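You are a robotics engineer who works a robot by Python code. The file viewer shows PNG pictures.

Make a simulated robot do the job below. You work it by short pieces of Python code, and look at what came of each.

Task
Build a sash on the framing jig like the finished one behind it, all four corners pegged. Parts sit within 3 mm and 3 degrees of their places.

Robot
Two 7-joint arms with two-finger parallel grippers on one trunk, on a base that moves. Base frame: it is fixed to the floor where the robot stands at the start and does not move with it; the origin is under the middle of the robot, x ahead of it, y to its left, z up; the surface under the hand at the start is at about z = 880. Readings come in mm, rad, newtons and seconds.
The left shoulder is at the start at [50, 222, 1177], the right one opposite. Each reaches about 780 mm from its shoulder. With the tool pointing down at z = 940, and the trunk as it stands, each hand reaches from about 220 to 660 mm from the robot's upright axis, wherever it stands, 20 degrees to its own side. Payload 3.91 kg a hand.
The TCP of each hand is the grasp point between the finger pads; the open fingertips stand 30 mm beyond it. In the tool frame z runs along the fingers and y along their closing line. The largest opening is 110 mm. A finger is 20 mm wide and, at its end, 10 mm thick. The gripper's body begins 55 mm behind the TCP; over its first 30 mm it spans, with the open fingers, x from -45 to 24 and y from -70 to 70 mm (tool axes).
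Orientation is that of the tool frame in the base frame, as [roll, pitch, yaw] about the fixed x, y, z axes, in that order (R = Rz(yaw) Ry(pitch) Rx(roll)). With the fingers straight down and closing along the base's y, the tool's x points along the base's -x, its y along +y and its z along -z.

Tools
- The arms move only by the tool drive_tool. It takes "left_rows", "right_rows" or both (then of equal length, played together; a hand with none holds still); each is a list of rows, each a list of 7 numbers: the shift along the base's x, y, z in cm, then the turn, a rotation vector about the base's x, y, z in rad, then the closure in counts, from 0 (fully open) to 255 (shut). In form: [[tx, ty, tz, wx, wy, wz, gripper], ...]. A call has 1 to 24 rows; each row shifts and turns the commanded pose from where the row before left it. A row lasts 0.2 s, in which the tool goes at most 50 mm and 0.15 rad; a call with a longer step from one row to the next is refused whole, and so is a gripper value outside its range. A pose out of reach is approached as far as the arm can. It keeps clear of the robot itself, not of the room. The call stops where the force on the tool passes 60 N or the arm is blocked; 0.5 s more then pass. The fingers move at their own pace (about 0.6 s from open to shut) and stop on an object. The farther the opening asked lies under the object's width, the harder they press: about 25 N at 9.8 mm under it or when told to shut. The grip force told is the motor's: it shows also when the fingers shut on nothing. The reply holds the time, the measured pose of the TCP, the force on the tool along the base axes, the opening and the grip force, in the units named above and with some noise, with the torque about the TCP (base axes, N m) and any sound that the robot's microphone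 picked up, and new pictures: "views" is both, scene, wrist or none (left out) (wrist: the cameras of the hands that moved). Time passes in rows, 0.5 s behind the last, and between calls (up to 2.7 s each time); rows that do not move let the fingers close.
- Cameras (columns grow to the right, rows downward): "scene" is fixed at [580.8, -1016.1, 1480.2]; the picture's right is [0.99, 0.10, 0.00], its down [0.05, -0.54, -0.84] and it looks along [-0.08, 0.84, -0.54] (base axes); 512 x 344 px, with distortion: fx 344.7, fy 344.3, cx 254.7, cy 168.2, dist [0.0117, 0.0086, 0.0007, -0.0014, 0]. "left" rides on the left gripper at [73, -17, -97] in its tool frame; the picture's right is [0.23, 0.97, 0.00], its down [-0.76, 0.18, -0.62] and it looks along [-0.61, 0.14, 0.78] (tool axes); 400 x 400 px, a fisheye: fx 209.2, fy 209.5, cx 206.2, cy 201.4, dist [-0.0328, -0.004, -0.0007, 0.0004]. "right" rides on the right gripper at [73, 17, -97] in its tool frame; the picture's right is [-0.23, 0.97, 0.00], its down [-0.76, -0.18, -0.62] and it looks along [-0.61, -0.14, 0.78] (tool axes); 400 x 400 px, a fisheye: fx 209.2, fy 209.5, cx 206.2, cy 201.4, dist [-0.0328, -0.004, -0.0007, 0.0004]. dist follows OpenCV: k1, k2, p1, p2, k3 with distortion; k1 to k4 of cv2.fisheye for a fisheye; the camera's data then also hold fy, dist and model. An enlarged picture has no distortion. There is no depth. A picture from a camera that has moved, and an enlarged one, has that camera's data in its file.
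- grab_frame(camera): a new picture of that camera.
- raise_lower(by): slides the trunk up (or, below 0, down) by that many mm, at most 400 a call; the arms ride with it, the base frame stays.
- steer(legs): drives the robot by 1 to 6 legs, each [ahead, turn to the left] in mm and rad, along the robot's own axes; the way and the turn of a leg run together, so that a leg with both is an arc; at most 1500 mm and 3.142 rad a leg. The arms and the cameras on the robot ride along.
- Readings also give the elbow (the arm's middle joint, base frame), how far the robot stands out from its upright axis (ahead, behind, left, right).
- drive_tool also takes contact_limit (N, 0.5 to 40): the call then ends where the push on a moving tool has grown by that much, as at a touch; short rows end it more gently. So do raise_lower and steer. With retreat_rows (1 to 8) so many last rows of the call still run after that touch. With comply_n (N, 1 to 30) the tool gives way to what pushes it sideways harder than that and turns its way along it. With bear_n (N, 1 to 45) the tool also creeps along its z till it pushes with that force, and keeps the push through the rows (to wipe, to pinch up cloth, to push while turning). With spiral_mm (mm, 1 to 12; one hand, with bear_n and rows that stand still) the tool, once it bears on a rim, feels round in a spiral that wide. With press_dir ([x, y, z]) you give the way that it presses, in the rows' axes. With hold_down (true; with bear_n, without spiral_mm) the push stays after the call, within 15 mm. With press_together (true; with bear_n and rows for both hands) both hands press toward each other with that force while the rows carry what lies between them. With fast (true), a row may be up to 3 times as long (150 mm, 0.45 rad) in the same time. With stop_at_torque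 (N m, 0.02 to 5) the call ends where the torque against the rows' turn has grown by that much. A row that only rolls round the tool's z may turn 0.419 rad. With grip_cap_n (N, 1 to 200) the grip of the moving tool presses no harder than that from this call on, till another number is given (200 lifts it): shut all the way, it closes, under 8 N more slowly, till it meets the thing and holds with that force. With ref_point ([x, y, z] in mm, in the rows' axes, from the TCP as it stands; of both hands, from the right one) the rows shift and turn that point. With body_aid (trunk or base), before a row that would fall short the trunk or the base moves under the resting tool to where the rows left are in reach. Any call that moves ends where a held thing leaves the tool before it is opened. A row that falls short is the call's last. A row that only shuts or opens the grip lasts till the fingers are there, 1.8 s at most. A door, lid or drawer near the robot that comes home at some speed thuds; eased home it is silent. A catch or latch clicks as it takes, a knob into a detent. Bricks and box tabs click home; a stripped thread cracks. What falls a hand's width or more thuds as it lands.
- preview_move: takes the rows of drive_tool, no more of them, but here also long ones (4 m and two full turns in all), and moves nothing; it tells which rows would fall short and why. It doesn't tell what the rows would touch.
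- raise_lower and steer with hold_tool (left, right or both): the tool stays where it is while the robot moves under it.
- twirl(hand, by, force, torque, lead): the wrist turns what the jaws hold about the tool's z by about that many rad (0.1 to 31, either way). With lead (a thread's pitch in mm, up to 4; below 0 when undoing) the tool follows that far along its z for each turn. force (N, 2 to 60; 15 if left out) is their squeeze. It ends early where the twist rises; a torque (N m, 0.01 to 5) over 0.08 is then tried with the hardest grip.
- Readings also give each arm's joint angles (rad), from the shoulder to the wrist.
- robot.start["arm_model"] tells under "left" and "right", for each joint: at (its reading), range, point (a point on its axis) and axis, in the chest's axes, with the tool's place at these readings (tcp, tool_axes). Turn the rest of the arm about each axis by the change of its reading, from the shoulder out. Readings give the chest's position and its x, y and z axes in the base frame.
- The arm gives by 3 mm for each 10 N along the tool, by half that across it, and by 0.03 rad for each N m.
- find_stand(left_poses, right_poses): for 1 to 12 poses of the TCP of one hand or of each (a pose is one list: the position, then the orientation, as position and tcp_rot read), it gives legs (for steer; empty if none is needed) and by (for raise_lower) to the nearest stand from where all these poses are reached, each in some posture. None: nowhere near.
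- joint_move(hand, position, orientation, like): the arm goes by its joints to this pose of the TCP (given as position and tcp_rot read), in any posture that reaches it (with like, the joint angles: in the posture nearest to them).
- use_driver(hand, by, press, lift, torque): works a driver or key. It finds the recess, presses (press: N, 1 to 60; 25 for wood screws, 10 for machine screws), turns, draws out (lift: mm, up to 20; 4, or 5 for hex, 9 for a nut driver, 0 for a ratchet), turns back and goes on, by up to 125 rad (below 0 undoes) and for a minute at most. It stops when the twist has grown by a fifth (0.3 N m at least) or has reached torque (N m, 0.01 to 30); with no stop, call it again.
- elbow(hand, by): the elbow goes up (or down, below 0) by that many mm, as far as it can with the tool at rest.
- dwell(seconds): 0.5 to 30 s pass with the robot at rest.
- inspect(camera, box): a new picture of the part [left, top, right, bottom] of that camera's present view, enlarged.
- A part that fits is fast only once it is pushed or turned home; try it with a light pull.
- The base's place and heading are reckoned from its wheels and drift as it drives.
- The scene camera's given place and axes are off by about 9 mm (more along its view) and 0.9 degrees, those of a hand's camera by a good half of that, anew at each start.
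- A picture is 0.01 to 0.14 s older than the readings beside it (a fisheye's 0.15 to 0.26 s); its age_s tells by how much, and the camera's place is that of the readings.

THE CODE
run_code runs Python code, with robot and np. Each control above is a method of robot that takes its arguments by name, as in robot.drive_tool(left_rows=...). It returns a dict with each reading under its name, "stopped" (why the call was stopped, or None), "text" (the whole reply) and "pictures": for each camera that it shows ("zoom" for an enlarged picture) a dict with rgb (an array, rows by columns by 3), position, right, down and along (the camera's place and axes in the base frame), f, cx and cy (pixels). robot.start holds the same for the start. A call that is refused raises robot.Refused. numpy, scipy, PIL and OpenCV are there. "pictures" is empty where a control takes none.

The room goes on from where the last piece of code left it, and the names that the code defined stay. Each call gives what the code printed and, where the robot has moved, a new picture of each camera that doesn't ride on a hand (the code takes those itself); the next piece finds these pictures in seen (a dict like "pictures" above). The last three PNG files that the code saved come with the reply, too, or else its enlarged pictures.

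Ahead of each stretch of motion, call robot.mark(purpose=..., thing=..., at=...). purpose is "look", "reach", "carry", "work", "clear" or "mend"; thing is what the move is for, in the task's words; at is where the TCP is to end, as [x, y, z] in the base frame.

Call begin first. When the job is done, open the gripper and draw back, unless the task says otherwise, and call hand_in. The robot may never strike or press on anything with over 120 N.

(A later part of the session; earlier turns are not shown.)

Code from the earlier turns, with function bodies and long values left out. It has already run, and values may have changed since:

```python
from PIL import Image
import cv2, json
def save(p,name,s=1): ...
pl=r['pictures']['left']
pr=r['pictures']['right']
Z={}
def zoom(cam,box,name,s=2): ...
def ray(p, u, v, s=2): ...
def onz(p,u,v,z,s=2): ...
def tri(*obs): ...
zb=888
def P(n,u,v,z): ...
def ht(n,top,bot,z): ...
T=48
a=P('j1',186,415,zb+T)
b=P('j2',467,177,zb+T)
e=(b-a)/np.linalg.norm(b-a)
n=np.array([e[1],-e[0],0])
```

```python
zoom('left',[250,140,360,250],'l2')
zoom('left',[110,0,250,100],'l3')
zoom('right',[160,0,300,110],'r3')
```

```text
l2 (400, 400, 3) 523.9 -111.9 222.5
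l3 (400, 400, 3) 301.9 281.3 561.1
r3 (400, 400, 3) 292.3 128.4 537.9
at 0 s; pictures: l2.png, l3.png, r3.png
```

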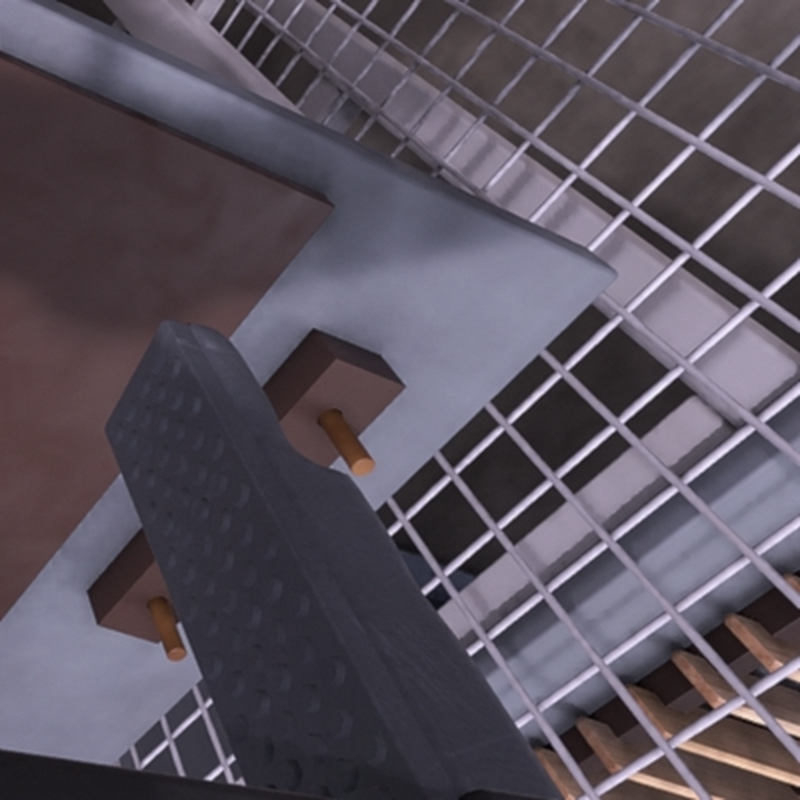

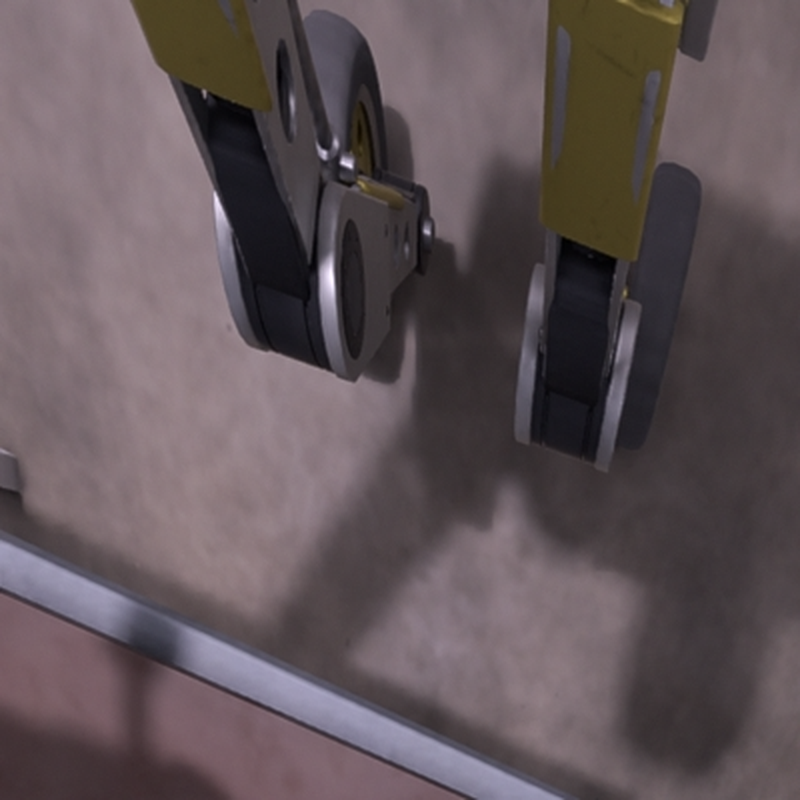

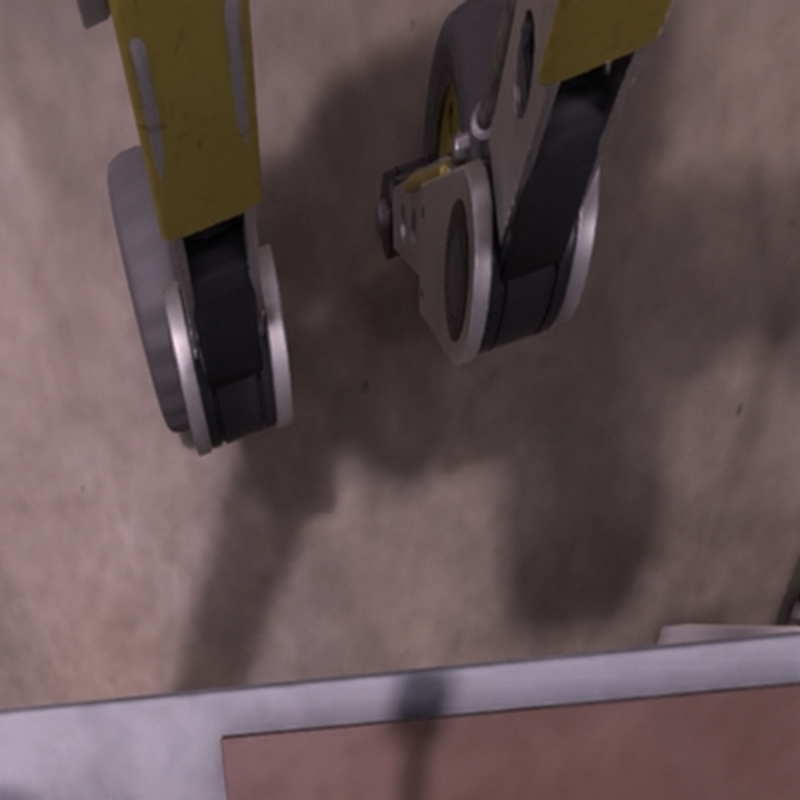

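```python
from scipy.optimize import least_squares
from scipy.spatial.transform import Rotation as Rot
def Rz(a): c,s=np.cos(a),np.sin(a); return np.array([[c,-s,0],[s,c,0],[0,0,1.]])
def rv(v): return cv2.Rodrigues(np.array(v,float))[0]
D=np.pi/180
for k in Z: Z[k]['cam']='left' if k in('l1','l2','l3') else 'right' if k in ('r1','r2','r3') else 'scene'
pl['cam']='left';pr['cam']='right';Z['L0']=pl;Z['R0']=pr
def campose(p,q):
    c=p['cam']; R=np.stack([p['right'],p['down'],p['along']],1); U,_,V=np.linalg.svd(R); R=U@V
    o=np.array(p['position'],float)+R@np.array([q[c+'_t%d'%i] for i in range(3)])
    R=R@rv([q[c+'_r%d'%i]*D for i in range(3)])
    return o,R
def projc(p,C):
    fy=p.get('fy',p['f'])
    if p.get('model')=='fisheye':
        r=np.hypot(C[:,0],C[:,1])+1e-9; t=np.arctan2(r,C[:,2]); k=p['dist']; td=t*(1+k[0]*t**2+k[1]*t**4+k[2]*t**6+k[3]*t**8)
        x=td*C[:,0]/r;y=td*C[:,1]/r
    else:
        zz=np.maximum(C[:,2],1e-3); x=C[:,0]/zz;y=C[:,1]/zz
        if p.get('model')=='radial':
            k=p['dist'];r2=x*x+y*y;g=1+k[0]*r2+k[1]*r2**2+k[4]*r2**3
            x,y=x*g+2*k[2]*x*y+k[3]*(r2+2*x*x),y*g+k[2]*(r2+2*y*y)+2*k[3]*x*y
    return np.stack([x*p['f']+p['cx'],y*fy+p['cy']],1)
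def proj(p,X,q):
    o,R=campose(p,q); return projc(p,(np.atleast_2d(X)-o)@R)
Q={};PR={}
for c,st,sr in [('scene',7,0.6),('left',3.5,0.35),('right',3.5,0.35)]:
    for i in range(3):
        Q[c+'_t%d'%i]=0;PR[c+'_t%d'%i]=(0,st*(1.5 if i==2 else 1));Q[c+'_r%d'%i]=0;PR[c+'_r%d'%i]=(0,sr)
Q.update(L=470,W=54,r=12,T=45,t1=15,t2=30,H=360,B1=56,B2=56,aA1=55,aA2=55,aB1=55,aB2=55,mA=0,mB=0,mw=22,zj=888,zs=898,
 hAx1=23,hAx2=23,hBx1=23,hBx2=23,hy=21,h1y=23,h2y=23,hrx=21,bl=310,bw=34,br=10,bt=22,
 A_x=650,A_y=50,A_a=-123,B_x=600,B_y=-260,B_a=173,R1_x=570,R1_y=-370,R1_a=173,R2_x=560,R2_y=-470,R2_a=173,G_x=550,G_y=-590,G_a=173,zA=0)
def part2w(n,X,q):
    if n=='W': return np.array(X,float)
    z=q['zj'] if n=='A' else q['zs']
    return Rz(q[n+'_a']*D)@np.array(X,float)+[q[n+'_x'],q[n+'_y'],z]
OB=[]
def ob(part,im,lst):
    for e,u,v in lst: OB.append((part,im,compile(e,'e','eval'),u,v,e))
ob('A','j1',[('L/2,0,T',186,415),('L/2,W-r,T',325,474),('L/2,0,t2',185,468),('L/2,W-r,t2',323,525),('L/2,0,t1',184,515),('L/2,W,t1',361,591),('L/2,0,0',184,565),('L/2,W,0',360,640),('L/2-hAx1,hy,T',318,398),('L/2-aA1,W,t2',490,447),('L/2-aA1,W,t1',486,494),('mA+mw/2,W,t2',824,196),('mA+mw/2,W,t1',821,240),('mA-mw/2,W,t2',866,166),('mA-mw/2,W,t1',861,209)])
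ob('A','j2',[('-L/2,0,T',467,177),('-L/2,W-r,T',587,210),('-L/2,W-r,t2',583,253),('-L/2,W,t1',610,306),('-L/2,W,0',604,348),('-L/2+aA2,W,t2',536,323),('-L/2+aA2,W,t1',532,362),('mA-mw/2,W,t2',267,527),('mA-mw/2,W,t1',260,571),('mA+mw/2,W,t2',223,558),('mA+mw/2,W,t1',220,599),('-L/2+hAx2,hy,T',486,220)])
ob('A','r2',[('L/2-hAx1,hy,T',132,374),('-L/2+hAx2,hy,T',591,508),('L/2,0,T',110,337),('L/2,W-r,T',82,386),('L/2,0,0',104,304),('-L/2,0,T',640,499)])
ob('A','l1',[('L/2-hAx1,hy,T',186,295),('L/2,0,T',153,246),('L/2,W-r,T',129,287),('L/2,0,0',198,219)])
ob('B','p1',[('L/2,0,T',281,78),('L/2,W-r,T',213,176),('L/2,W-r,t2',218,225),('L/2,W,t1',205,306),('L/2,W,0',210,354),('L/2-aB1,W,t2',417,292),('L/2-aB1,W,t1',419,338),('L/2-hBx1,hy,T',352,140)])
ob('B','p2',[('-L/2,0,T',893,137),('-L/2,W-r,T',901,260),('-L/2,W-r,t2',888,313),('-L/2,W,t1',878,403),('-L/2,W,0',866,455),('-L/2+aB2,W,t2',620,309),('-L/2+aB2,W,t1',613,361),('-L/2+hBx2,hy,T',765,177)])
ob('B','parts',[('mB+mw/2,W,t2',504,141),('mB-mw/2,W,t2',540,146)])
ob('B','r1',[('L/2-hBx1,hy,T',646,283),('L/2,0,T',677,224),('L/2,W-r,T',604,231)])
ob('R1','p1',[('H/2,0,t2',325,415),('H/2,B1,t2',234,572),('H/2,B1,t1',239,623),('H/2-W+r,0,T',501,389),('H/2-W+r,B1-r,T',438,511),('H/2-W+r,B1-r,t2',441,566),('H/2-W,B1,t1',482,663),('H/2-hrx,h1y,t2',371,505)])
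ob('R1','p2',[('-H/2+W-r,0,T',433,362),('-H/2+W-r,B1-r,T',421,504),('-H/2+W-r,B1-r,t2',416,558),('-H/2,0,t2',637,454),('-H/2,B1,t2',634,642),('-H/2+W,B1,t1',338,648),('-H/2+hrx,h1y,t2',527,527)])
ob('R1','p4',[('-H/2+W,B1,t1',470,12),('-H/2+W,B1,0',465,51)])
ob('R1','r1',[('H/2-hrx,h1y,t2',492,361),('H/2-W+r,0,T',542,402),('H/2-W+r,B1-r,T',472,407)])
ob('R2','p3',[('H/2,0,t2',298,68),('H/2,B2,t2',198,236),('H/2,B2,t1',205,281),('H/2-W+r,0,T',464,52),('H/2-W+r,B2-r,T',392,181),('H/2-W+r,B2-r,t2',395,231),('H/2-W,B2,t1',434,327),('H/2-W,B2,0',438,375),('H/2-hrx,h2y,t2',334,165)])
ob('R2','p4',[('-H/2+W-r,0,T',515,73),('-H/2+W-r,B2-r,T',503,200),('-H/2+W-r,B2-r,t2',497,241),('-H/2,0,t2',679,149),('-H/2,B2,t2',672,319),('-H/2,B2,t1',663,358),('-H/2+W,B2,t1',434,310),('-H/2+W,B2,0',428,349),('-H/2+hrx,h2y,t2',588,213)])
ob('R2','r1',[('H/2-hrx,h2y,t2',335,373),('H/2-W+r,0,T',384,413),('H/2-W+r,B2-r,T',314,418)])
ob('G','p3',[('H/2-W+r,-br/2,T',245,455),('H/2-W+r,br/2,T',224,494),('H/2-W+r,br/2,t2',230,543),('bl/2,-bt/2,t2',206,471),('bl/2,bt/2,t2',159,557),('bl/2,bt/2,t1',167,604),('H/2-W,bw/2,t2',264,609),('H/2-W,bt/2,t2',275,581)])
ob('G','p4',[('-H/2+W-r,-br/2,T',479,454),('-H/2+W-r,br/2,T',478,493),('-H/2+W-r,br/2,t2',472,536),('-bl/2,-bt/2,t2',534,487),('-bl/2,bt/2,t2',529,573),('-bl/2,bt/2,t1',522,611),('-H/2+W,bw/2,t2',408,571),('-H/2+W,bw/2,0',397,651),('-H/2+W,bt/2,t2',412,548)])
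ob('G','r1',[('bl/2,bt/2,t2',177,398),('bl/2,-bt/2,t2',208,396)])
# free tie points
Q.update(c1x=433,c1y=420,c2x=338,c2y=-172,k1x=520,k1y=470,k4x=650,k4y=450,kz=950,fx=885,fy=355,fz=915)
ob('W','pegs',[('c1x,c1y,zj',53,380),('k1x,k1y,kz',311,208),('k4x,k4y,kz',678,240)])
ob('W','l2',[('c1x,c1y,zj',333,208),('k1x,k1y,kz',363,466),('k4x,k4y,kz',176,654)])
ob('W','r3',[('c2x,c2y,zj',221,739)]); ob('W','L0',[('c2x,c2y,zj',118,147)])
ob('W','j2',[('fx,fy,fz',739,103)]); ob('W','r2',[('fx,fy,fz',711,543)])
def ptres(q):
    out=[]
    for part,im,c,u,v,e in OB:
        X=part2w(part,eval(c,{},q),q); uv=(proj(Z[im],X,q)[0]+0.5)*2-0.5
        out+=list((uv-[u,v])/(2.0 if Z[im]['cam']=='scene' else 1.5))
    return np.array(out)
def solve(resf,names,Q,PR,loss='soft_l1',verbose=True,**kw):
    x0=np.array([Q[n] for n in names],float)
    def f(x):
        q=dict(Q);q.update(zip(names,x+x0))
        return np.concatenate([resf(q),[(q[n]-PR[n][0])/PR[n][1] if n in PR else (q[n]-Q[n])/300 for n in names]])
    s=least_squares(f,np.zeros(len(x0)),loss=loss,diff_step=None,jac='2-point',**kw)
    sd=np.sqrt(np.diag(np.linalg.pinv(s.jac.T@s.jac)))
    Q.update(zip(names,s.x+x0))
    if verbose: print('  '.join('%s=%.2f(%.2f)'%(n,Q[n],e) for n,e in zip(names,sd)))
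    return s
s=solve(ptres,list(Q),Q,PR)
rr=ptres(Q).reshape(-1,2); print(np.sqrt((rr**2).mean()))
for o,r_ in zip(OB,rr):
    if np.abs(r_).max()>1.5: print(o[0],o[1],o[5],r_)
```

```text
scene_t0=4.09(5.66)  scene_r0=0.14(0.08)  scene_t1=0.02(4.82)  scene_r1=-0.25(0.23)  scene_t2=4.79(9.66)  scene_r2=0.51(0.17)  left_t0=0.45(3.27)  left_r0=-0.01(0.27)  left_t1=1.36(3.16)  left_r1=0.32(0.35)  left_t2=3.08(4.58)  left_r2=-0.17(0.23)  right_t0=-2.15(3.31)  right_r0=0.38(0.39)  right_t1=-1.47(3.19)  right_r1=-0.23(0.19)  right_t2=-4.92(4.35)  right_r2=0.43(0.23)  L=463.93(4.68)  W=54.49(0.57)  r=12.24(0.20)  T=44.15(0.53)  t1=14.86(0.32)  t2=29.04(0.40)  H=362.49(3.68)  B1=54.39(0.68)  B2=54.66(0.68)  aA1=54.69(0.83)  aA2=54.22(1.18)  aB1=54.46(0.72)  aB2=54.61(0.71)  mA=0.19(0.47)  mB=-0.28(0.99)  mw=22.70(0.70)  zj=890.27(5.29)  zs=898.31(5.19)  hAx1=26.75(0.61)  hAx2=27.01(1.14)  hBx1=27.04(0.58)  hBx2=27.38(0.54)  hy=21.09(0.43)  h1y=27.19(0.61)  h2y=27.30(0.60)  hrx=20.86(0.34)  bl=303.86(3.12)  bw=34.53(0.87)  br=10.02(0.45)  bt=22.17(0.45)  A_x=651.44(4.89)  A_y=54.21(4.03)  A_a=-123.32(0.28)  B_x=589.59(4.42)  B_y=-268.16(3.85)  B_a=170.78(0.31)  R1_x=573.52(4.40)  R1_y=-367.95(4.30)  R1_a=171.33(0.31)  R2_x=558.21(4.45)  R2_y=-467.44(4.90)  R2_a=170.28(0.30)  G_x=538.57(4.59)  G_y=-589.11(5.78)  G_a=171.21(0.29)  zA=0.00(300.00)  c1x=434.11(4.67)  c1y=423.57(6.16)  c2x=339.17(3.76)  c2y=-174.08(3.44)  k1x=525.35(5.08)  k1y=471.79(6.76)  k4x=659.89(5.74)  k4y=449.59(6.60)  kz=940.46(5.08)  fx=882.48(7.07)  fy=349.58(6.70)  fz=920.54(5.31)
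0.6948798121711083
A j2 mA+mw/2,W,t1 [-0.3  1.6]
B r1 L/2,W-r,T [-7.8  0.6]
G r1 bl/2,bt/2,t2 [-1.8 -0.2]
at 0 s; pictures: none, as the robot has not moved
```

```python
_z=zoom
def zoom(cam,box,name,s=2,sv=True):
    r=robot.inspect(camera=cam,box=[int(round(b)) for b in box]); z=r['pictures']['zoom']; z['cam']=cam; Z[name]=z
    if sv: save(z,name+'.png',s)
    return z
zoom('scene',[40,100,220,220],'hip')
zoom('scene',[60,180,220,290],'knee')
zoom('scene',[340,160,425,217],'fe')
```

```text
at 0 s; pictures: hip.png, knee.png, fe.png
```

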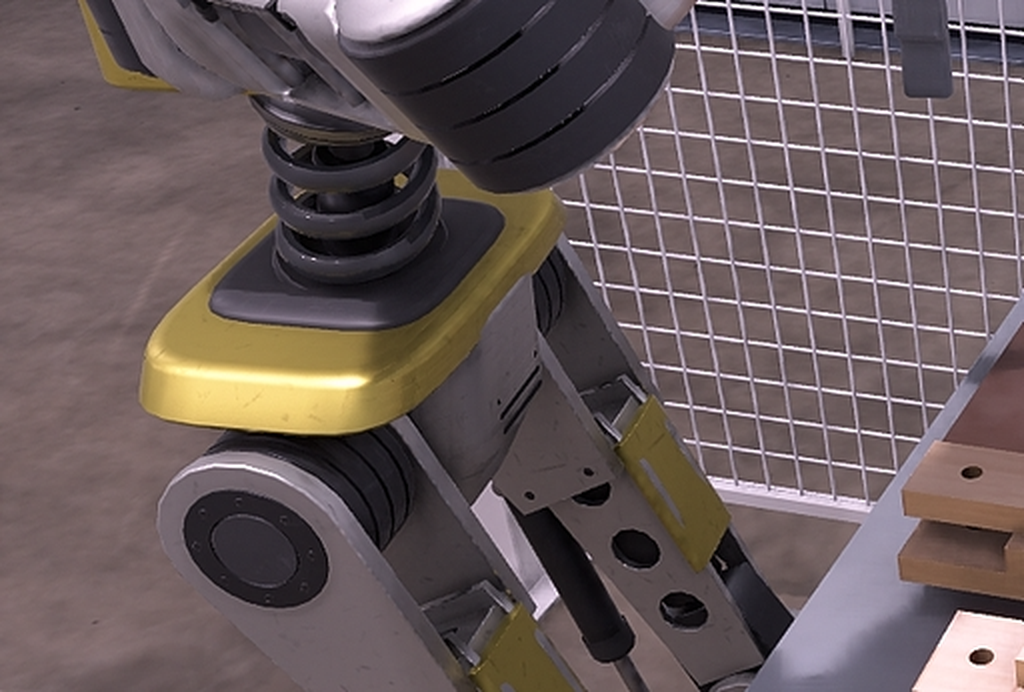

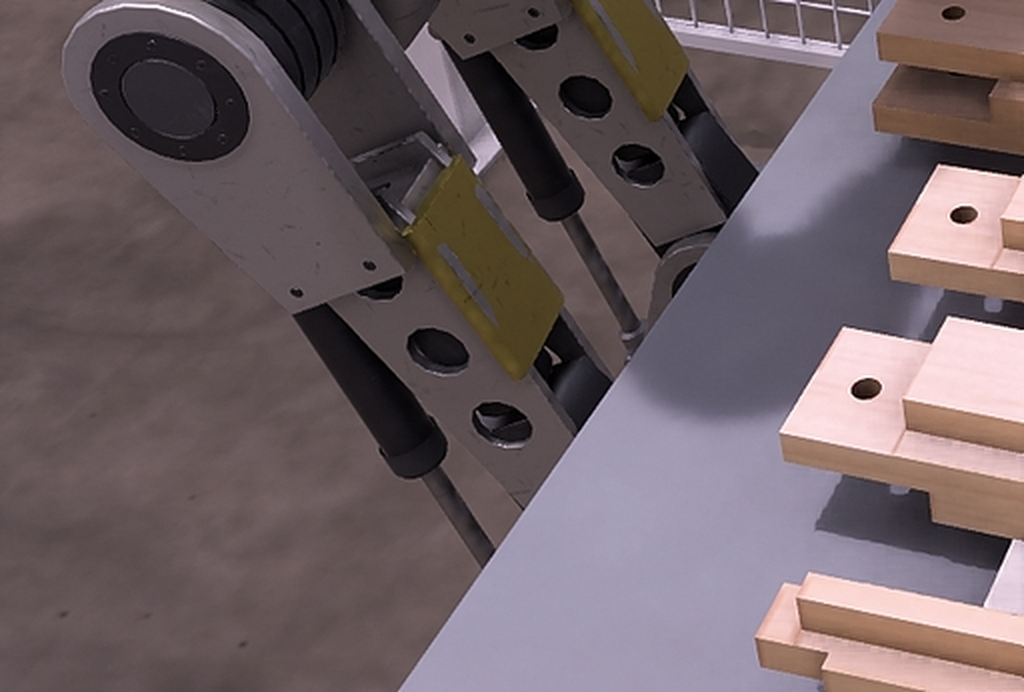

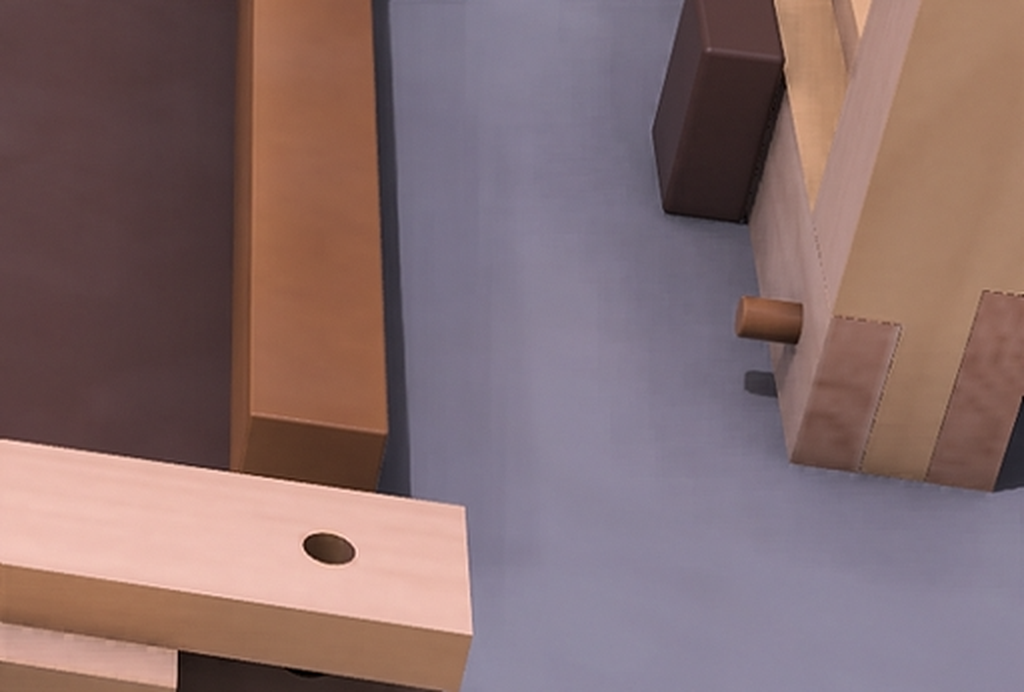

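```python
def cray(p,u,v,s=2,q=None):
    q=q or Q
    if isinstance(p,str): p=Z[p]
    o,d=ray(p,u,v,s); R0=np.stack([p['right'],p['down'],p['along']],1); c=np.linalg.solve(R0,d); o,R=campose(p,q); d=R@c; return o,d/np.linalg.norm(d)
def onp(p,u,v,ax,val,s=2):
    o,d=cray(p,u,v,s); return o+d*(val-o[ax])/d[ax]
print('hip axis',onp('hip',255,548,0,0))
print('pelvis side mid',onp('hip',255,378,0,0),onp('hip',255,432,0,0))
y=onp('hip',255,378,0,0); print('pelvis front',onp('hip',420,370,2,y[2]-15),onp('hip',565,225,2,y[2]-15))
yy=onp('hip',255,548,0,0)[1]
print('thigh',onp('knee',405,272,1,yy),onp('knee',515,378,1,yy+10),onp('knee',580,440,1,yy+20))
def part2w(n,X,q):
    X=np.array(X,float)
    if n=='W': return X
    R,t=ppose(n,q); return X@R.T+t
def ppose(n,q):
    z=q[n+'_z'] if n+'_z' in q else q[ZOF[n]]
    R=Rz(q[n+'_a']*D)
    if n+'_p' in q: R=R@rv([q[n+'_r']*D,q[n+'_p']*D,0])
    return R,np.array([q[n+'_x'],q[n+'_y'],z])
ZOF=dict(A='zj',B='zs',R1='zs',R2='zs',G='zs',J='zj',K='zb',M='zb')
Q.update(J_x=872,J_y=290,J_a=-9,fh=28,fw=30,f1=50,f0=-520,sh=12,sw=30,sl=110,zb=884,bd=455,b1=60,b0=-540,M_x=930,M_y=-195,M_a=-9,pp=14)
ob('J','j2',[('0,0,0',722,264),('0,0,sh',724,234),('0,sw,sh',727,198),('0,f1,fh',739,103),('fw,f1,fh',829,110),('-sl,sw,sh',422,169)])
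ob('J','fe',[('0,f0,fh',251,415),('fw,f0,fh',387,434)])
ob('J','r2',[('0,f1,fh',711,543),('fw,f1,fh',688,562),('-sl,sw,sh',719,451),('-sl,0,sh',683,452)])
ob('J','l1',[('-sl,sw,sh',756,567),('-sl,0,sh',730,563)])
ob('J','pegs',[('-bd,b1,0',53,380)]);ob('J','l2',[('-bd,b1,0',333,208)]);ob('J','r3',[('-bd,b0,0',221,739)])
ob('M','m3',[('0,0,0',388,618),('T,0,0',568,642)]);ob('M','m1',[('0,0,H',616,484),('T,0,H',846,497),('0,L,H',345,56),('T,L,H',496,61),('-pp,W/2,H-hy',507,538),('-pp,L-W/2,H-hy',293,142)])
ob('M','m3',[('-pp,W/2,hy',345,491)])
OB=[o for o in OB if not(o[0]=='B' and o[1]=='r1' and o[5]=='L/2,W-r,T')]
s=solve(ptres,list(Q),Q,PR)
rr=ptres(Q).reshape(-1,2); print(np.sqrt((rr**2).mean()))
for o,r_ in zip(OB,rr):
    if np.abs(r_).max()>1.8: print(o[0],o[1],o[5],r_)
def toJ(X,q=None):
    R,t=ppose('J',q or Q); return (np.array(X,float)-t)@R
print('robot',toJ([1,2,0]))
print('bench edge',toJ(onp('knee',400,690,2,Q['zb'])),toJ(onp('knee',880,10,2,Q['zb'])),toJ(onp('l2',617,272,2,Q['zb'])))
for n in ['A','B','R1','R2','G','M']: print(n,toJ(part2w(n,[0,27 if n not in 'GM' else 0,0],Q)),Q[n+'_a']-Q['J_a'])
```

```text
hip axis [   0.  -247.5  866.2]
pelvis side mid [   0.  -206.   943.8] [   0.  -219.1  919.2]
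pelvis front [  67.3 -168.3  928.8] [ 81.6  -1.8 928.8]
thigh [  93.2 -247.5  764.3] [ 130.3 -237.5  686.5] [ 152.  -227.5  633.7]
scene_t0=4.26(5.78)  scene_r0=0.09(0.04)  scene_t1=-0.55(4.76)  scene_r1=-0.25(0.23)  scene_t2=3.47(9.16)  scene_r2=0.46(0.16)  left_t0=0.03(3.21)  left_r0=0.12(0.24)  left_t1=2.04(3.39)  left_r1=0.36(0.35)  left_t2=3.41(4.59)  left_r2=-0.20(0.23)  right_t0=-1.87(3.19)  right_r0=0.17(0.30)  right_t1=-2.62(3.50)  right_r1=-0.27(0.19)  right_t2=-5.23(4.44)  right_r2=0.39(0.23)  L=464.38(4.41)  W=54.53(0.54)  r=12.21(0.19)  T=44.34(0.48)  t1=14.97(0.29)  t2=29.17(0.36)  H=362.92(3.46)  B1=54.42(0.66)  B2=54.69(0.65)  aA1=54.78(0.80)  aA2=54.23(1.17)  aB1=54.45(0.70)  aB2=54.71(0.67)  mA=0.14(0.46)  mB=-0.16(0.97)  mw=22.72(0.70)  zj=890.06(5.30)  zs=898.25(5.23)  hAx1=26.79(0.60)  hAx2=27.03(1.10)  hBx1=26.97(0.57)  hBx2=27.41(0.52)  hy=21.02(0.34)  h1y=27.17(0.60)  h2y=27.30(0.59)  hrx=20.88(0.33)  bl=304.27(2.92)  bw=34.53(0.85)  br=10.03(0.45)  bt=22.18(0.44)  A_x=651.71(4.92)  A_y=54.38(3.88)  A_a=-123.30(0.28)  B_x=589.95(4.48)  B_y=-268.45(3.71)  B_a=170.87(0.29)  R1_x=573.86(4.48)  R1_y=-368.26(4.14)  R1_a=171.40(0.29)  R2_x=558.58(4.54)  R2_y=-467.85(4.71)  R2_a=170.34(0.29)  G_x=538.99(4.68)  G_y=-589.65(5.54)  G_a=171.27(0.28)  zA=-0.00(300.00)  c1x=433.90(4.84)  c1y=423.37(6.02)  c2x=339.34(3.87)  c2y=-174.27(3.29)  k1x=525.18(5.22)  k1y=471.64(6.53)  k4x=659.75(5.78)  k4y=449.50(6.39)  kz=940.16(5.05)  fx=882.79(6.94)  fy=349.84(6.33)  fz=920.64(5.27)  J_x=871.88(6.68)  J_y=284.92(5.55)  J_a=-8.98(0.28)  fh=31.45(1.09)  fw=29.47(0.66)  f1=63.71(2.38)  f0=-539.82(5.35)  sh=11.53(0.73)  sw=28.57(1.23)  sl=100.71(1.23)  zb=877.99(5.39)  bd=454.26(4.33)  b1=68.41(1.65)  b0=-536.76(5.23)  M_x=926.83(6.72)  M_y=-196.28(4.47)  M_a=-9.06(0.28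)  pp=12.88(0.48)
0.5134419056819944
J l1 -sl,0,sh [ 0.3 -2.1]
robot [-816.1 -415.3 -890.1]
bench edge [-473.8 -941.   -12.1] [-471.5 -530.7  -12.1] [-475.7  217.3  -12.1]
A [-156.9 -273.2    0. ] -114.32365527473786
B [-192.2 -617.6    8.2] 179.85082900438096
R1 [-192.3 -718.7    8.2] 180.3789440663487
R2 [-192.3 -819.4    8.2] 179.31898044416488
G [-192.4 -915.8    8.2] 180.24649415220128
M [ 129.4 -466.7  -12.1] -0.0838755242096152
at 0 s; pictures: none, as the robot has not moved
```

```python
print('mesh base',toJ(onp('knee',660,35,2,40)),toJ(onp('knee',830,55,2,40)),toJ(onp('knee',830,72,2,0)),toJ(onp('L0',590,205,2,40)),toJ(onp('L0',665,60,2,40)),toJ(onp('R0',695,120,2,40)))
r=robot.grab_frame(camera='right'); print(r.keys()); print(r['text']); print(r['pictures']['right']['position'])
AM=robot.start['arm_model']
def fk(h,j):
    m=AM[h]; R=np.eye(3);t=np.zeros(3);pts=[];axs=[]
    for i in range(7):
        p=np.array(m['point'][i]);a=np.array(m['axis'][i]);a=a/np.linalg.norm(a)
        pts.append(R@p+t);axs.append(R@a)
        Ri=rv(a*(j[i]-m['at'][i])); t=t+R@(p-Ri@p); R=R@Ri
    return R@np.array(m['tcp'])+t,R@np.array(m['tool_axes']).T,np.array(pts),np.array(axs)
for h in ['left','right']:
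    p,R,pts,axs=fk(h,np.zeros(7)); print(h,p,R,pts,axs,sep='\n')
```

```text
mesh base [-1242.4   470.7  -850.1] [-1036.4   481.7  -850.1] [-1049.5   501.   -890.1] [-571.1  370.2 -850.1] [-1203.    366.1  -850.1] [-620.6  396.9 -850.1]
dict_keys(['stopped', 'text', 'taken', 'pictures'])
taken
[ 297.5 -142.  1249.2]
left
[  49.9  222.3 -775.6]
[[-1. -0. -0.]
 [-0.  1.  0.]
 [ 0.  0. -1.]]
[[  50.   157.8    0. ]
 [  50.   222.2    0. ]
 [  49.9  222.2  -89.3]
 [  69.9  222.3 -297.7]
 [  49.9  222.3 -389.7]
 [  49.9  222.4 -585.6]
 [  49.9  222.3 -640.6]]
[[ 0. -1.  0.]
 [ 1.  0. -0.]
 [ 0. -0.  1.]
 [ 0. -1. -0.]
 [ 0. -0.  1.]
 [-0. -1. -0.]
 [ 0. -0.  1.]]
right
[  49.9 -222.1 -775.7]
[[-1.  0. -0.]
 [ 0.  1.  0.]
 [ 0.  0. -1.]]
[[  50.  -157.8    0. ]
 [  50.  -222.2    0. ]
 [  50.  -222.2  -89.3]
 [  70.  -222.2 -297.6]
 [  50.  -222.1 -389.8]
 [  49.9 -222.2 -585.7]
 [  49.9 -222.1 -640.7]]
[[ 0. -1.  0.]
 [-1.  0. -0.]
 [ 0. -0. -1.]
 [ 0. -1.  0.]
 [ 0.  0. -1.]
 [ 0. -1. -0.]
 [-0.  0. -1.]]
at 0 s; pictures: none, as the robot has not moved
```

```python
from scipy.ndimage import map_coordinates, gaussian_filter
def boxes(n,q):
    L,W,r,T,t1,t2,H=[q[k] for k in 'L W r T t1 t2 H'.split()]
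    if n in('A','B'):
        m=q['mw']/2;a=q['sa']
        return np.array([[-L/2,0,0,L/2,W,t1],[-L/2,0,t2,L/2,W-r,T],[-L/2+a,0,t1,-m,W,t2],[m,0,t1,L/2-a,W,t2],[-m,0,t1,m,W-27,t2]])
    if n in('R1','R2'):
        return np.array([[-H/2+W,0,0,H/2-W,W,t1],[-q['rl']/2,0,t1,q['rl']/2,W,t2],[-H/2+W-r,0,t2,H/2-W+r,W-r,T]])
    if n=='G':
        return np.array([[-H/2+W,-q['bw']/2,0,H/2-W,q['bw']/2,t2],[-q['bl']/2,-q['bt']/2,t1,q['bl']/2,q['bt']/2,t2],[-H/2+W-r,-q['br']/2,t2,H/2-W+r,q['br']/2,T]])
    if n=='J':
        return np.array([[-q['bd'],q['b0'],q['zb']-q['zj'],q['fw'],q['b1'],0],[0,q['b0'],0,q['fw'],q['b1'],q['fh']],[-q['sl'],0,0,0,q['sw'],q['sh']]])
    if n=='K':
        return np.array([[-q['kl']/2,-q['kw']/2,0,q['kl']/2,q['kw']/2,q['kh']]])
    if n=='M':
        return np.array([[0,0,0,T,L,W-r],[0,0,H-W+r,T,L,H],[0,0,W-r,T,W-r,H-W+r],[0,L-W+r,W-r,T,L,H-W+r]])
def circles(n,q):
    if n in('A','B'): return np.array([[s*(q['L']/2-q['hx']),q['hy'],q['T'],q['hd']/2] for s in(1,-1)])
    if n in('R1','R2'): return np.array([[s*(q['H']/2-q['hrx']),q['hry'],q['t2'],q['td']/2] for s in(1,-1)])
    return np.zeros((0,4))
def inside(B,X): return ((X[:,None,:]>B[None,:,:3])&(X[:,None,:]<B[None,:,3:])).all(2).any(1)
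def samples(n,q,step=4.):
    B=boxes(n,q);bi=[];fr=[];ax=[]
    for i,b in enumerate(B):
        for a in range(3):
            ln=b[3+a]-b[a]
            if ln<5: continue
            k=max(2,int((ln-3)/(step if ln>70 else step/2))); t=(1.5+(np.arange(k)+.5)/k*(ln-3))/ln
            o=[x for x in range(3) if x!=a]
            for s0 in(0,1):
                for s1 in(0,1):
                    f=np.zeros((k,3));f[:,a]=t;f[:,o[0]]=s0;f[:,o[1]]=s1
                    X=b[:3]+f*(b[3:]-b[:3]);c=0
                    for d0 in(-.05,.05):
                        for d1 in(-.05,.05):
                            e=np.zeros(3);e[o[0]]=d0;e[o[1]]=d1;c=c+inside(B,X+e).astype(int)
                    m=(c==1)|(c==3)
                    bi+=[i]*m.sum();fr+=list(f[m]);ax+=[a]*m.sum()
    bi=np.array(bi);fr=np.array(fr);tg=np.eye(3)[ax]
    for i,c in enumerate(circles(n,q)):
        th=np.arange(24)/24*2*np.pi
        bi=np.r_[bi,[-1-i]*24];fr=np.r_[fr,np.stack([np.cos(th),np.sin(th),0*th],1)];tg=np.r_[tg,np.stack([-np.sin(th),np.cos(th),0*th],1)]
    return bi,fr,tg
def spts(n,bi,fr,q):
    B=boxes(n,q);X=np.zeros((len(bi),3));m=bi>=0
    X[m]=B[bi[m],:3]+fr[m]*(B[bi[m],3:]-B[bi[m],:3])
    if (~m).any():
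        C=circles(n,q)[-1-bi[~m]];X[~m]=C[:,:3]+fr[~m]*C[:,3:]
    R,t=ppose(n,q);return X@R.T+t
def hitbox(o,X,R,t,B,sh=0.15):
    ol=(o-t)@R;d=(X-t)@R-ol;d=np.where(np.abs(d)<1e-9,1e-9,d);out=np.zeros(len(X),bool)
    for b in B:
        t0=(b[:3]+sh-ol)/d;t1=(b[3:]-sh-ol)/d
        lo=np.minimum(t0,t1).max(1);hi=np.maximum(t0,t1).min(1);out|=(lo<hi)&(hi>0)&(lo<1)
    return out
def rpy(e): return Rot.from_euler('xyz',e).as_matrix()
def standT(k,q):
    if k==0: return np.eye(3),np.zeros(3)
    R=Rz(q['S%d_a'%k]*D);c=SC[k];return R,c-R@c+np.array([q['S%d_x'%k],q['S%d_y'%k],0])
SC={};STAND=0;ST=robot.start
def campose(p,q):
    c=p['cam']
    if 'R0' not in p:
        R=np.stack([p['right'],p['down'],p['along']],1); U,_,V=np.linalg.svd(R); p['R0']=U@V
    R=p['R0']
    o=np.array(p['position'],float)+R@np.array([q[c+'_t%d'%i] for i in range(3)])
    R=R@rv([q[c+'_r%d'%i]*D for i in range(3)])
    if c!='scene':
        g=p.get('grp')
        if g and g+'_t0' in q:
            o=o+np.array([q[g+'_t%d'%i] for i in range(3)]);R=rv([q[g+'_r%d'%i]*D for i in range(3)])@R
        Rs,ts=standT(p.get('stand',0),q);o=Rs@o+ts;R=Rs@R
    return o,R
def robhit(p,o,X,q):
    st=p.get('st',robot.start);Rs,ts=standT(p.get('stand',0),q);out=np.zeros(len(X),bool)
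    for h in('left','right'):
        R=Rs@rpy(st[h+'_tcp_rot']);t=Rs@np.array(st[h+'_position'])+ts;w=st[h+'_opening']/2
        B=np.array([[-11,w,0,11,w+11,30],[-11,-w-11,0,11,-w,30],[-13,w,-55,13,w+20,8],[-13,-w-20,-55,13,-w,8],[-16,w-3,-60,16,w+24,-44],[-16,-w-24,-60,16,-w+3,-44],[-45,-72,-85,25,72,-55],[-60,-55,-190,35,55,-85]])
        out|=hitbox(o,X,R,t,B,-4 if p['cam']==h else -8)
        ch=np.array(st['chest position']);CA=np.array(st['chest axes']).T
        pts=(fk(h,st[h+'_joint angles'])[2]@CA.T+ch)@Rs.T+ts
        d=X-o;l=np.linalg.norm(d,axis=1);d=d/l[:,None]
        for a,b,rad in[(pts[1],pts[3],80),(pts[3],pts[5],62)]:
            for s in np.linspace(0,1,8):
                c=a+s*(b-a)-o;tt=np.clip(d@c,0,l);out|=np.linalg.norm(c-d*tt[:,None],axis=1)<rad
    return out
ALL=['A','B','R1','R2','G','J','K','M']
def measure(names,parts,q,rng=4,thr=5,occ=None):
    M=[];SM={n:samples(n,q) for n in parts}
    for nm in names:
        p=Z[nm];o,Rc=campose(p,q);hh,ww=p['rgb'].shape[:2]
        if 'g' not in p: p['g']=gaussian_filter(p['rgb'].astype(float),(0.7,0.7,0))
        for n in parts:
            bi,fr,tg=SM[n];X=spts(n,bi,fr,q);uv=proj(p,X,q);mg=rng+4
            m=(uv[:,0]>mg)&(uv[:,0]<ww-mg)&(uv[:,1]>mg)&(uv[:,1]<hh-mg)
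            C=(X-o)@Rc; m&=np.arctan2(np.hypot(C[:,0],C[:,1]),C[:,2])<59*D
            idx=np.where(m)[0]
            if not len(idx): continue
            hid=robhit(p,o,X[idx],q)
            for k in (occ or ALL): hid|=hitbox(o,X[idx],*ppose(k,q),boxes(k,q),0.15 if k==n else -0.8 if k!='J' else 0.6)
            idx=idx[~hid]
            if not len(idx): continue
            R,t=ppose(n,q);u=uv[idx];tv=proj(p,X[idx]+0.5*tg[idx]@R.T,q)-u;tv/=np.linalg.norm(tv,axis=1)[:,None]+1e-9;nv=np.stack([-tv[:,1],tv[:,0]],1)
            ss=np.arange(-rng-1,rng+1.01,0.25);prof=0
            for k in(-1.5,-.75,0,.75,1.5):
                kk=np.where(bi[idx]<0,0.4*k,k)[:,None,None]
                c=u[:,None,:]+ss[None,:,None]*nv[:,None,:]+kk*tv[:,None,:]
                prof=prof+np.stack([map_coordinates(p['g'][...,ch],[c[...,1],c[...,0]],order=1) for ch in range(3)],-1)/5
            g=np.linalg.norm(prof[:,4:]-prof[:,:-4],axis=2);s2=ss[2:-2]
            g=gaussian_filter(g,(0,1.5),mode='nearest')
            pk=np.zeros_like(g,bool);pk[:,1:-1]=(g[:,1:-1]>=g[:,:-2])&(g[:,1:-1]>g[:,2:])
            sc=np.where(pk,g*np.exp(-0.5*(s2/(0.7*rng))**2),0);j=sc.argmax(1);ii=np.arange(len(j));ok=(sc[ii,j]>0)&(g[ii,j]>thr)
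            j=np.clip(j,1,len(s2)-2);a,b,c=g[ii,j-1],g[ii,j],g[ii,j+1];off=s2[j]+0.25*0.5*(a-c)/(a-2*b+c-1e-9)
            w=np.clip(b/25,0.25,1)
            if ok.sum(): M.append((nm,n,bi[idx][ok],fr[idx][ok],(u+off[:,None]*nv)[ok],nv[ok],w[ok]))
    return M
def edres(M,q,sig=0.5):
    out=[];cp={}
    for nm,n,bi,fr,u,nv,w in M:
        if nm not in cp: cp[nm]=campose(Z[nm],q)
        o,R=cp[nm]; e=((projc(Z[nm],(spts(n,bi,fr,q)-o)@R)-u)*nv).sum(1)/sig
        out.append(np.sign(e)*np.sqrt(np.log1p(e*e))*w*0.5)
    return np.concatenate(out)
def gn(resf,names,Q,PR,it=4):
    x=np.array([Q[n] for n in names],float);x0=x.copy()
    mu=np.array([PR[n][0] if n in PR else Q[n] for n in names]);sg=np.array([PR[n][1] if n in PR else 30 for n in names])
    def f(x):
        q=dict(Q);q.update(zip(names,x));return np.r_[resf(q),(x-mu)/sg]
    for i in range(it):
        r0=f(x);J=np.stack([(f(x+1e-3*e)-r0)/1e-3 for e in np.eye(len(x))],1)
        dx=-np.linalg.solve(J.T@J,J.T@r0);st=1
        while st>0.01 and (f(x+st*dx)**2).sum()>(r0**2).sum(): st/=2
        x=x+st*dx
        if np.abs(st*dx).max()<3e-3: break
    Q.update(zip(names,x));return dict(zip(names,np.sqrt(np.diag(np.linalg.inv(J.T@J)))))
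def efit(imgs,parts,names,rngs=(5,3,2),extra=None,show=None,occ=None):
    for rg in rngs:
        M=measure(imgs,parts,Q,rg,occ=occ);sig=max(0.4,rg/4)
        sd=gn((lambda q:edres(M,q,sig)) if extra is None else (lambda q:np.r_[edres(M,q,sig),extra(q)]),names,Q,PR)
    e=np.concatenate([((proj(Z[nm],spts(n,bi,fr,Q),Q)-u)*nv).sum(1) for nm,n,bi,fr,u,nv,w in M])
    print('n',len(e),'med px %.2f'%np.median(np.abs(e)),'  '.join('%s=%.2f(%.2f)'%(n,Q[n],sd[n]) for n in (names if show is None else show)))
    return M
def overlay(nm,M,s=2,fn=None):
    im=cv2.resize(Z[nm]['rgb'],None,fx=s,fy=s,interpolation=cv2.INTER_CUBIC)
    for k,n,bi,fr,u,nv,w in M:
        if k!=nm: continue
        uv=proj(Z[nm],spts(n,bi,fr,Q),Q);e=((uv-u)*nv).sum(1)
        for a,ee in zip(uv,e): cv2.circle(im,tuple(np.round((a+.5)*s-.5).astype(int)),1,(0,255,0) if abs(ee)<0.6 else (255,0,0),-1)
    if fn: Image.fromarray(im).save(fn)
    return im
Q.update(sa=54.5,rl=362,hx=27.2,hry=27.2,hd=11,td=12,kl=190,kw=36,kh=28,K_x=592,K_y=460.5,K_a=-9.2,b1=66,b0=-538)
zoom('scene',[245,180,330,237],'p5',sv=False);zoom('scene',[235,225,320,282],'p6',sv=False);zoom('scene',[215,265,300,322],'p7',sv=False)
zoom('right',[115,105,182,172],'r4',sv=False);zoom('right',[35,140,125,215],'r5',sv=False);zoom('right',[215,165,282,232],'r6',sv=False);zoom('right',[330,205,385,260],'r7',sv=False)
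zoom('left',[45,135,112,202],'l4',sv=False);zoom('left',[160,205,235,272],'l5',sv=False);zoom('left',[5,65,72,132],'l6',sv=False)
IM0=['m1','m3','p1','p2','p3','p4','p5','p6','p7','j1','j2','fe','pegs','r4','r5','r6','r7','r3','l2','l4','l5','l6']
import time;t0=time.time()
M=efit(['pegs','l2'],['K'],['kl','kw','kh','K_x','K_y','K_a'],(10,5,3))
CAM=[c+'_%s%d'%(k,i) for c in('scene','left','right') for k in 'tr' for i in range(3)]
DIM='L W r T t1 t2 H mw sa rl hx hy hd hrx hry td bl bw br bt fh fw sh sw sl bd b0 b1 kl kw kh'.split()
POS=[n+'_'+k for n in ALL for k in 'xya']+['zj','zs','zb']
M=efit(IM0,ALL,CAM+DIM+POS);print(time.time()-t0)
overlay('p2',M,fn='o1.png');overlay('j2',M,fn='o2.png');_=overlay('r5',M,fn='o3.png')
```

```text
n 251 med px 0.13 kl=192.13(0.35)  kw=46.87(0.72)  kh=26.09(0.23)  K_x=593.23(0.18)  K_y=463.78(0.53)  K_a=-9.15(0.25)
n 8140 med px 0.13 scene_t0=-2.00(3.18)  scene_t1=1.75(3.59)  scene_t2=4.40(7.02)  scene_r0=0.09(0.01)  scene_r1=0.27(0.06)  scene_r2=0.71(0.04)  left_t0=0.50(2.83)  left_t1=3.48(2.29)  left_t2=9.44(3.12)  left_r0=-0.16(0.09)  left_r1=-0.15(0.08)  left_r2=0.16(0.07)  right_t0=0.36(2.41)  right_t1=-0.51(2.33)  right_t2=-1.35(3.12)  right_r0=0.35(0.05)  right_r1=-0.69(0.05)  right_r2=0.85(0.06)  L=463.99(3.28)  W=54.56(0.39)  r=12.09(0.09)  T=44.43(0.32)  t1=14.76(0.12)  t2=29.23(0.21)  H=362.91(2.57)  mw=22.60(0.24)  sa=54.68(0.40)  rl=362.60(2.57)  hx=27.28(0.20)  hy=21.25(0.16)  hd=10.19(0.11)  hrx=21.13(0.17)  hry=27.43(0.21)  td=10.58(0.13)  bl=303.99(2.16)  bw=34.38(0.25)  br=10.25(0.09)  bt=22.25(0.25)  fh=29.56(0.27)  fw=29.39(0.22)  sh=11.55(0.48)  sw=30.12(0.66)  sl=101.66(0.74)  bd=455.08(3.22)  b0=-535.49(3.91)  b1=68.94(1.11)  kl=191.85(1.38)  kw=46.66(0.60)  kh=26.05(0.24)  A_x=656.63(3.29)  A_y=51.34(2.54)  A_a=-123.88(0.08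)  B_x=591.82(3.11)  B_y=-270.30(2.72)  B_a=170.37(0.08)  R1_x=574.74(3.08)  R1_y=-369.77(3.13)  R1_a=170.88(0.08)  R2_x=558.43(3.07)  R2_y=-469.28(3.64)  R2_a=169.79(0.08)  G_x=537.66(3.06)  G_y=-590.70(4.33)  G_a=170.70(0.08)  J_x=879.64(4.43)  J_y=278.82(3.66)  J_a=-9.59(0.08)  K_x=602.55(3.04)  K_y=460.15(4.51)  K_a=-9.43(0.18)  M_x=928.50(4.82)  M_y=-202.10(2.61)  M_a=-9.60(0.08)  zj=888.35(3.86)  zs=896.53(3.82)  zb=876.66(3.92)
4.487427711486816
at 0 s; pictures: o1.png, o2.png, o3.png
```

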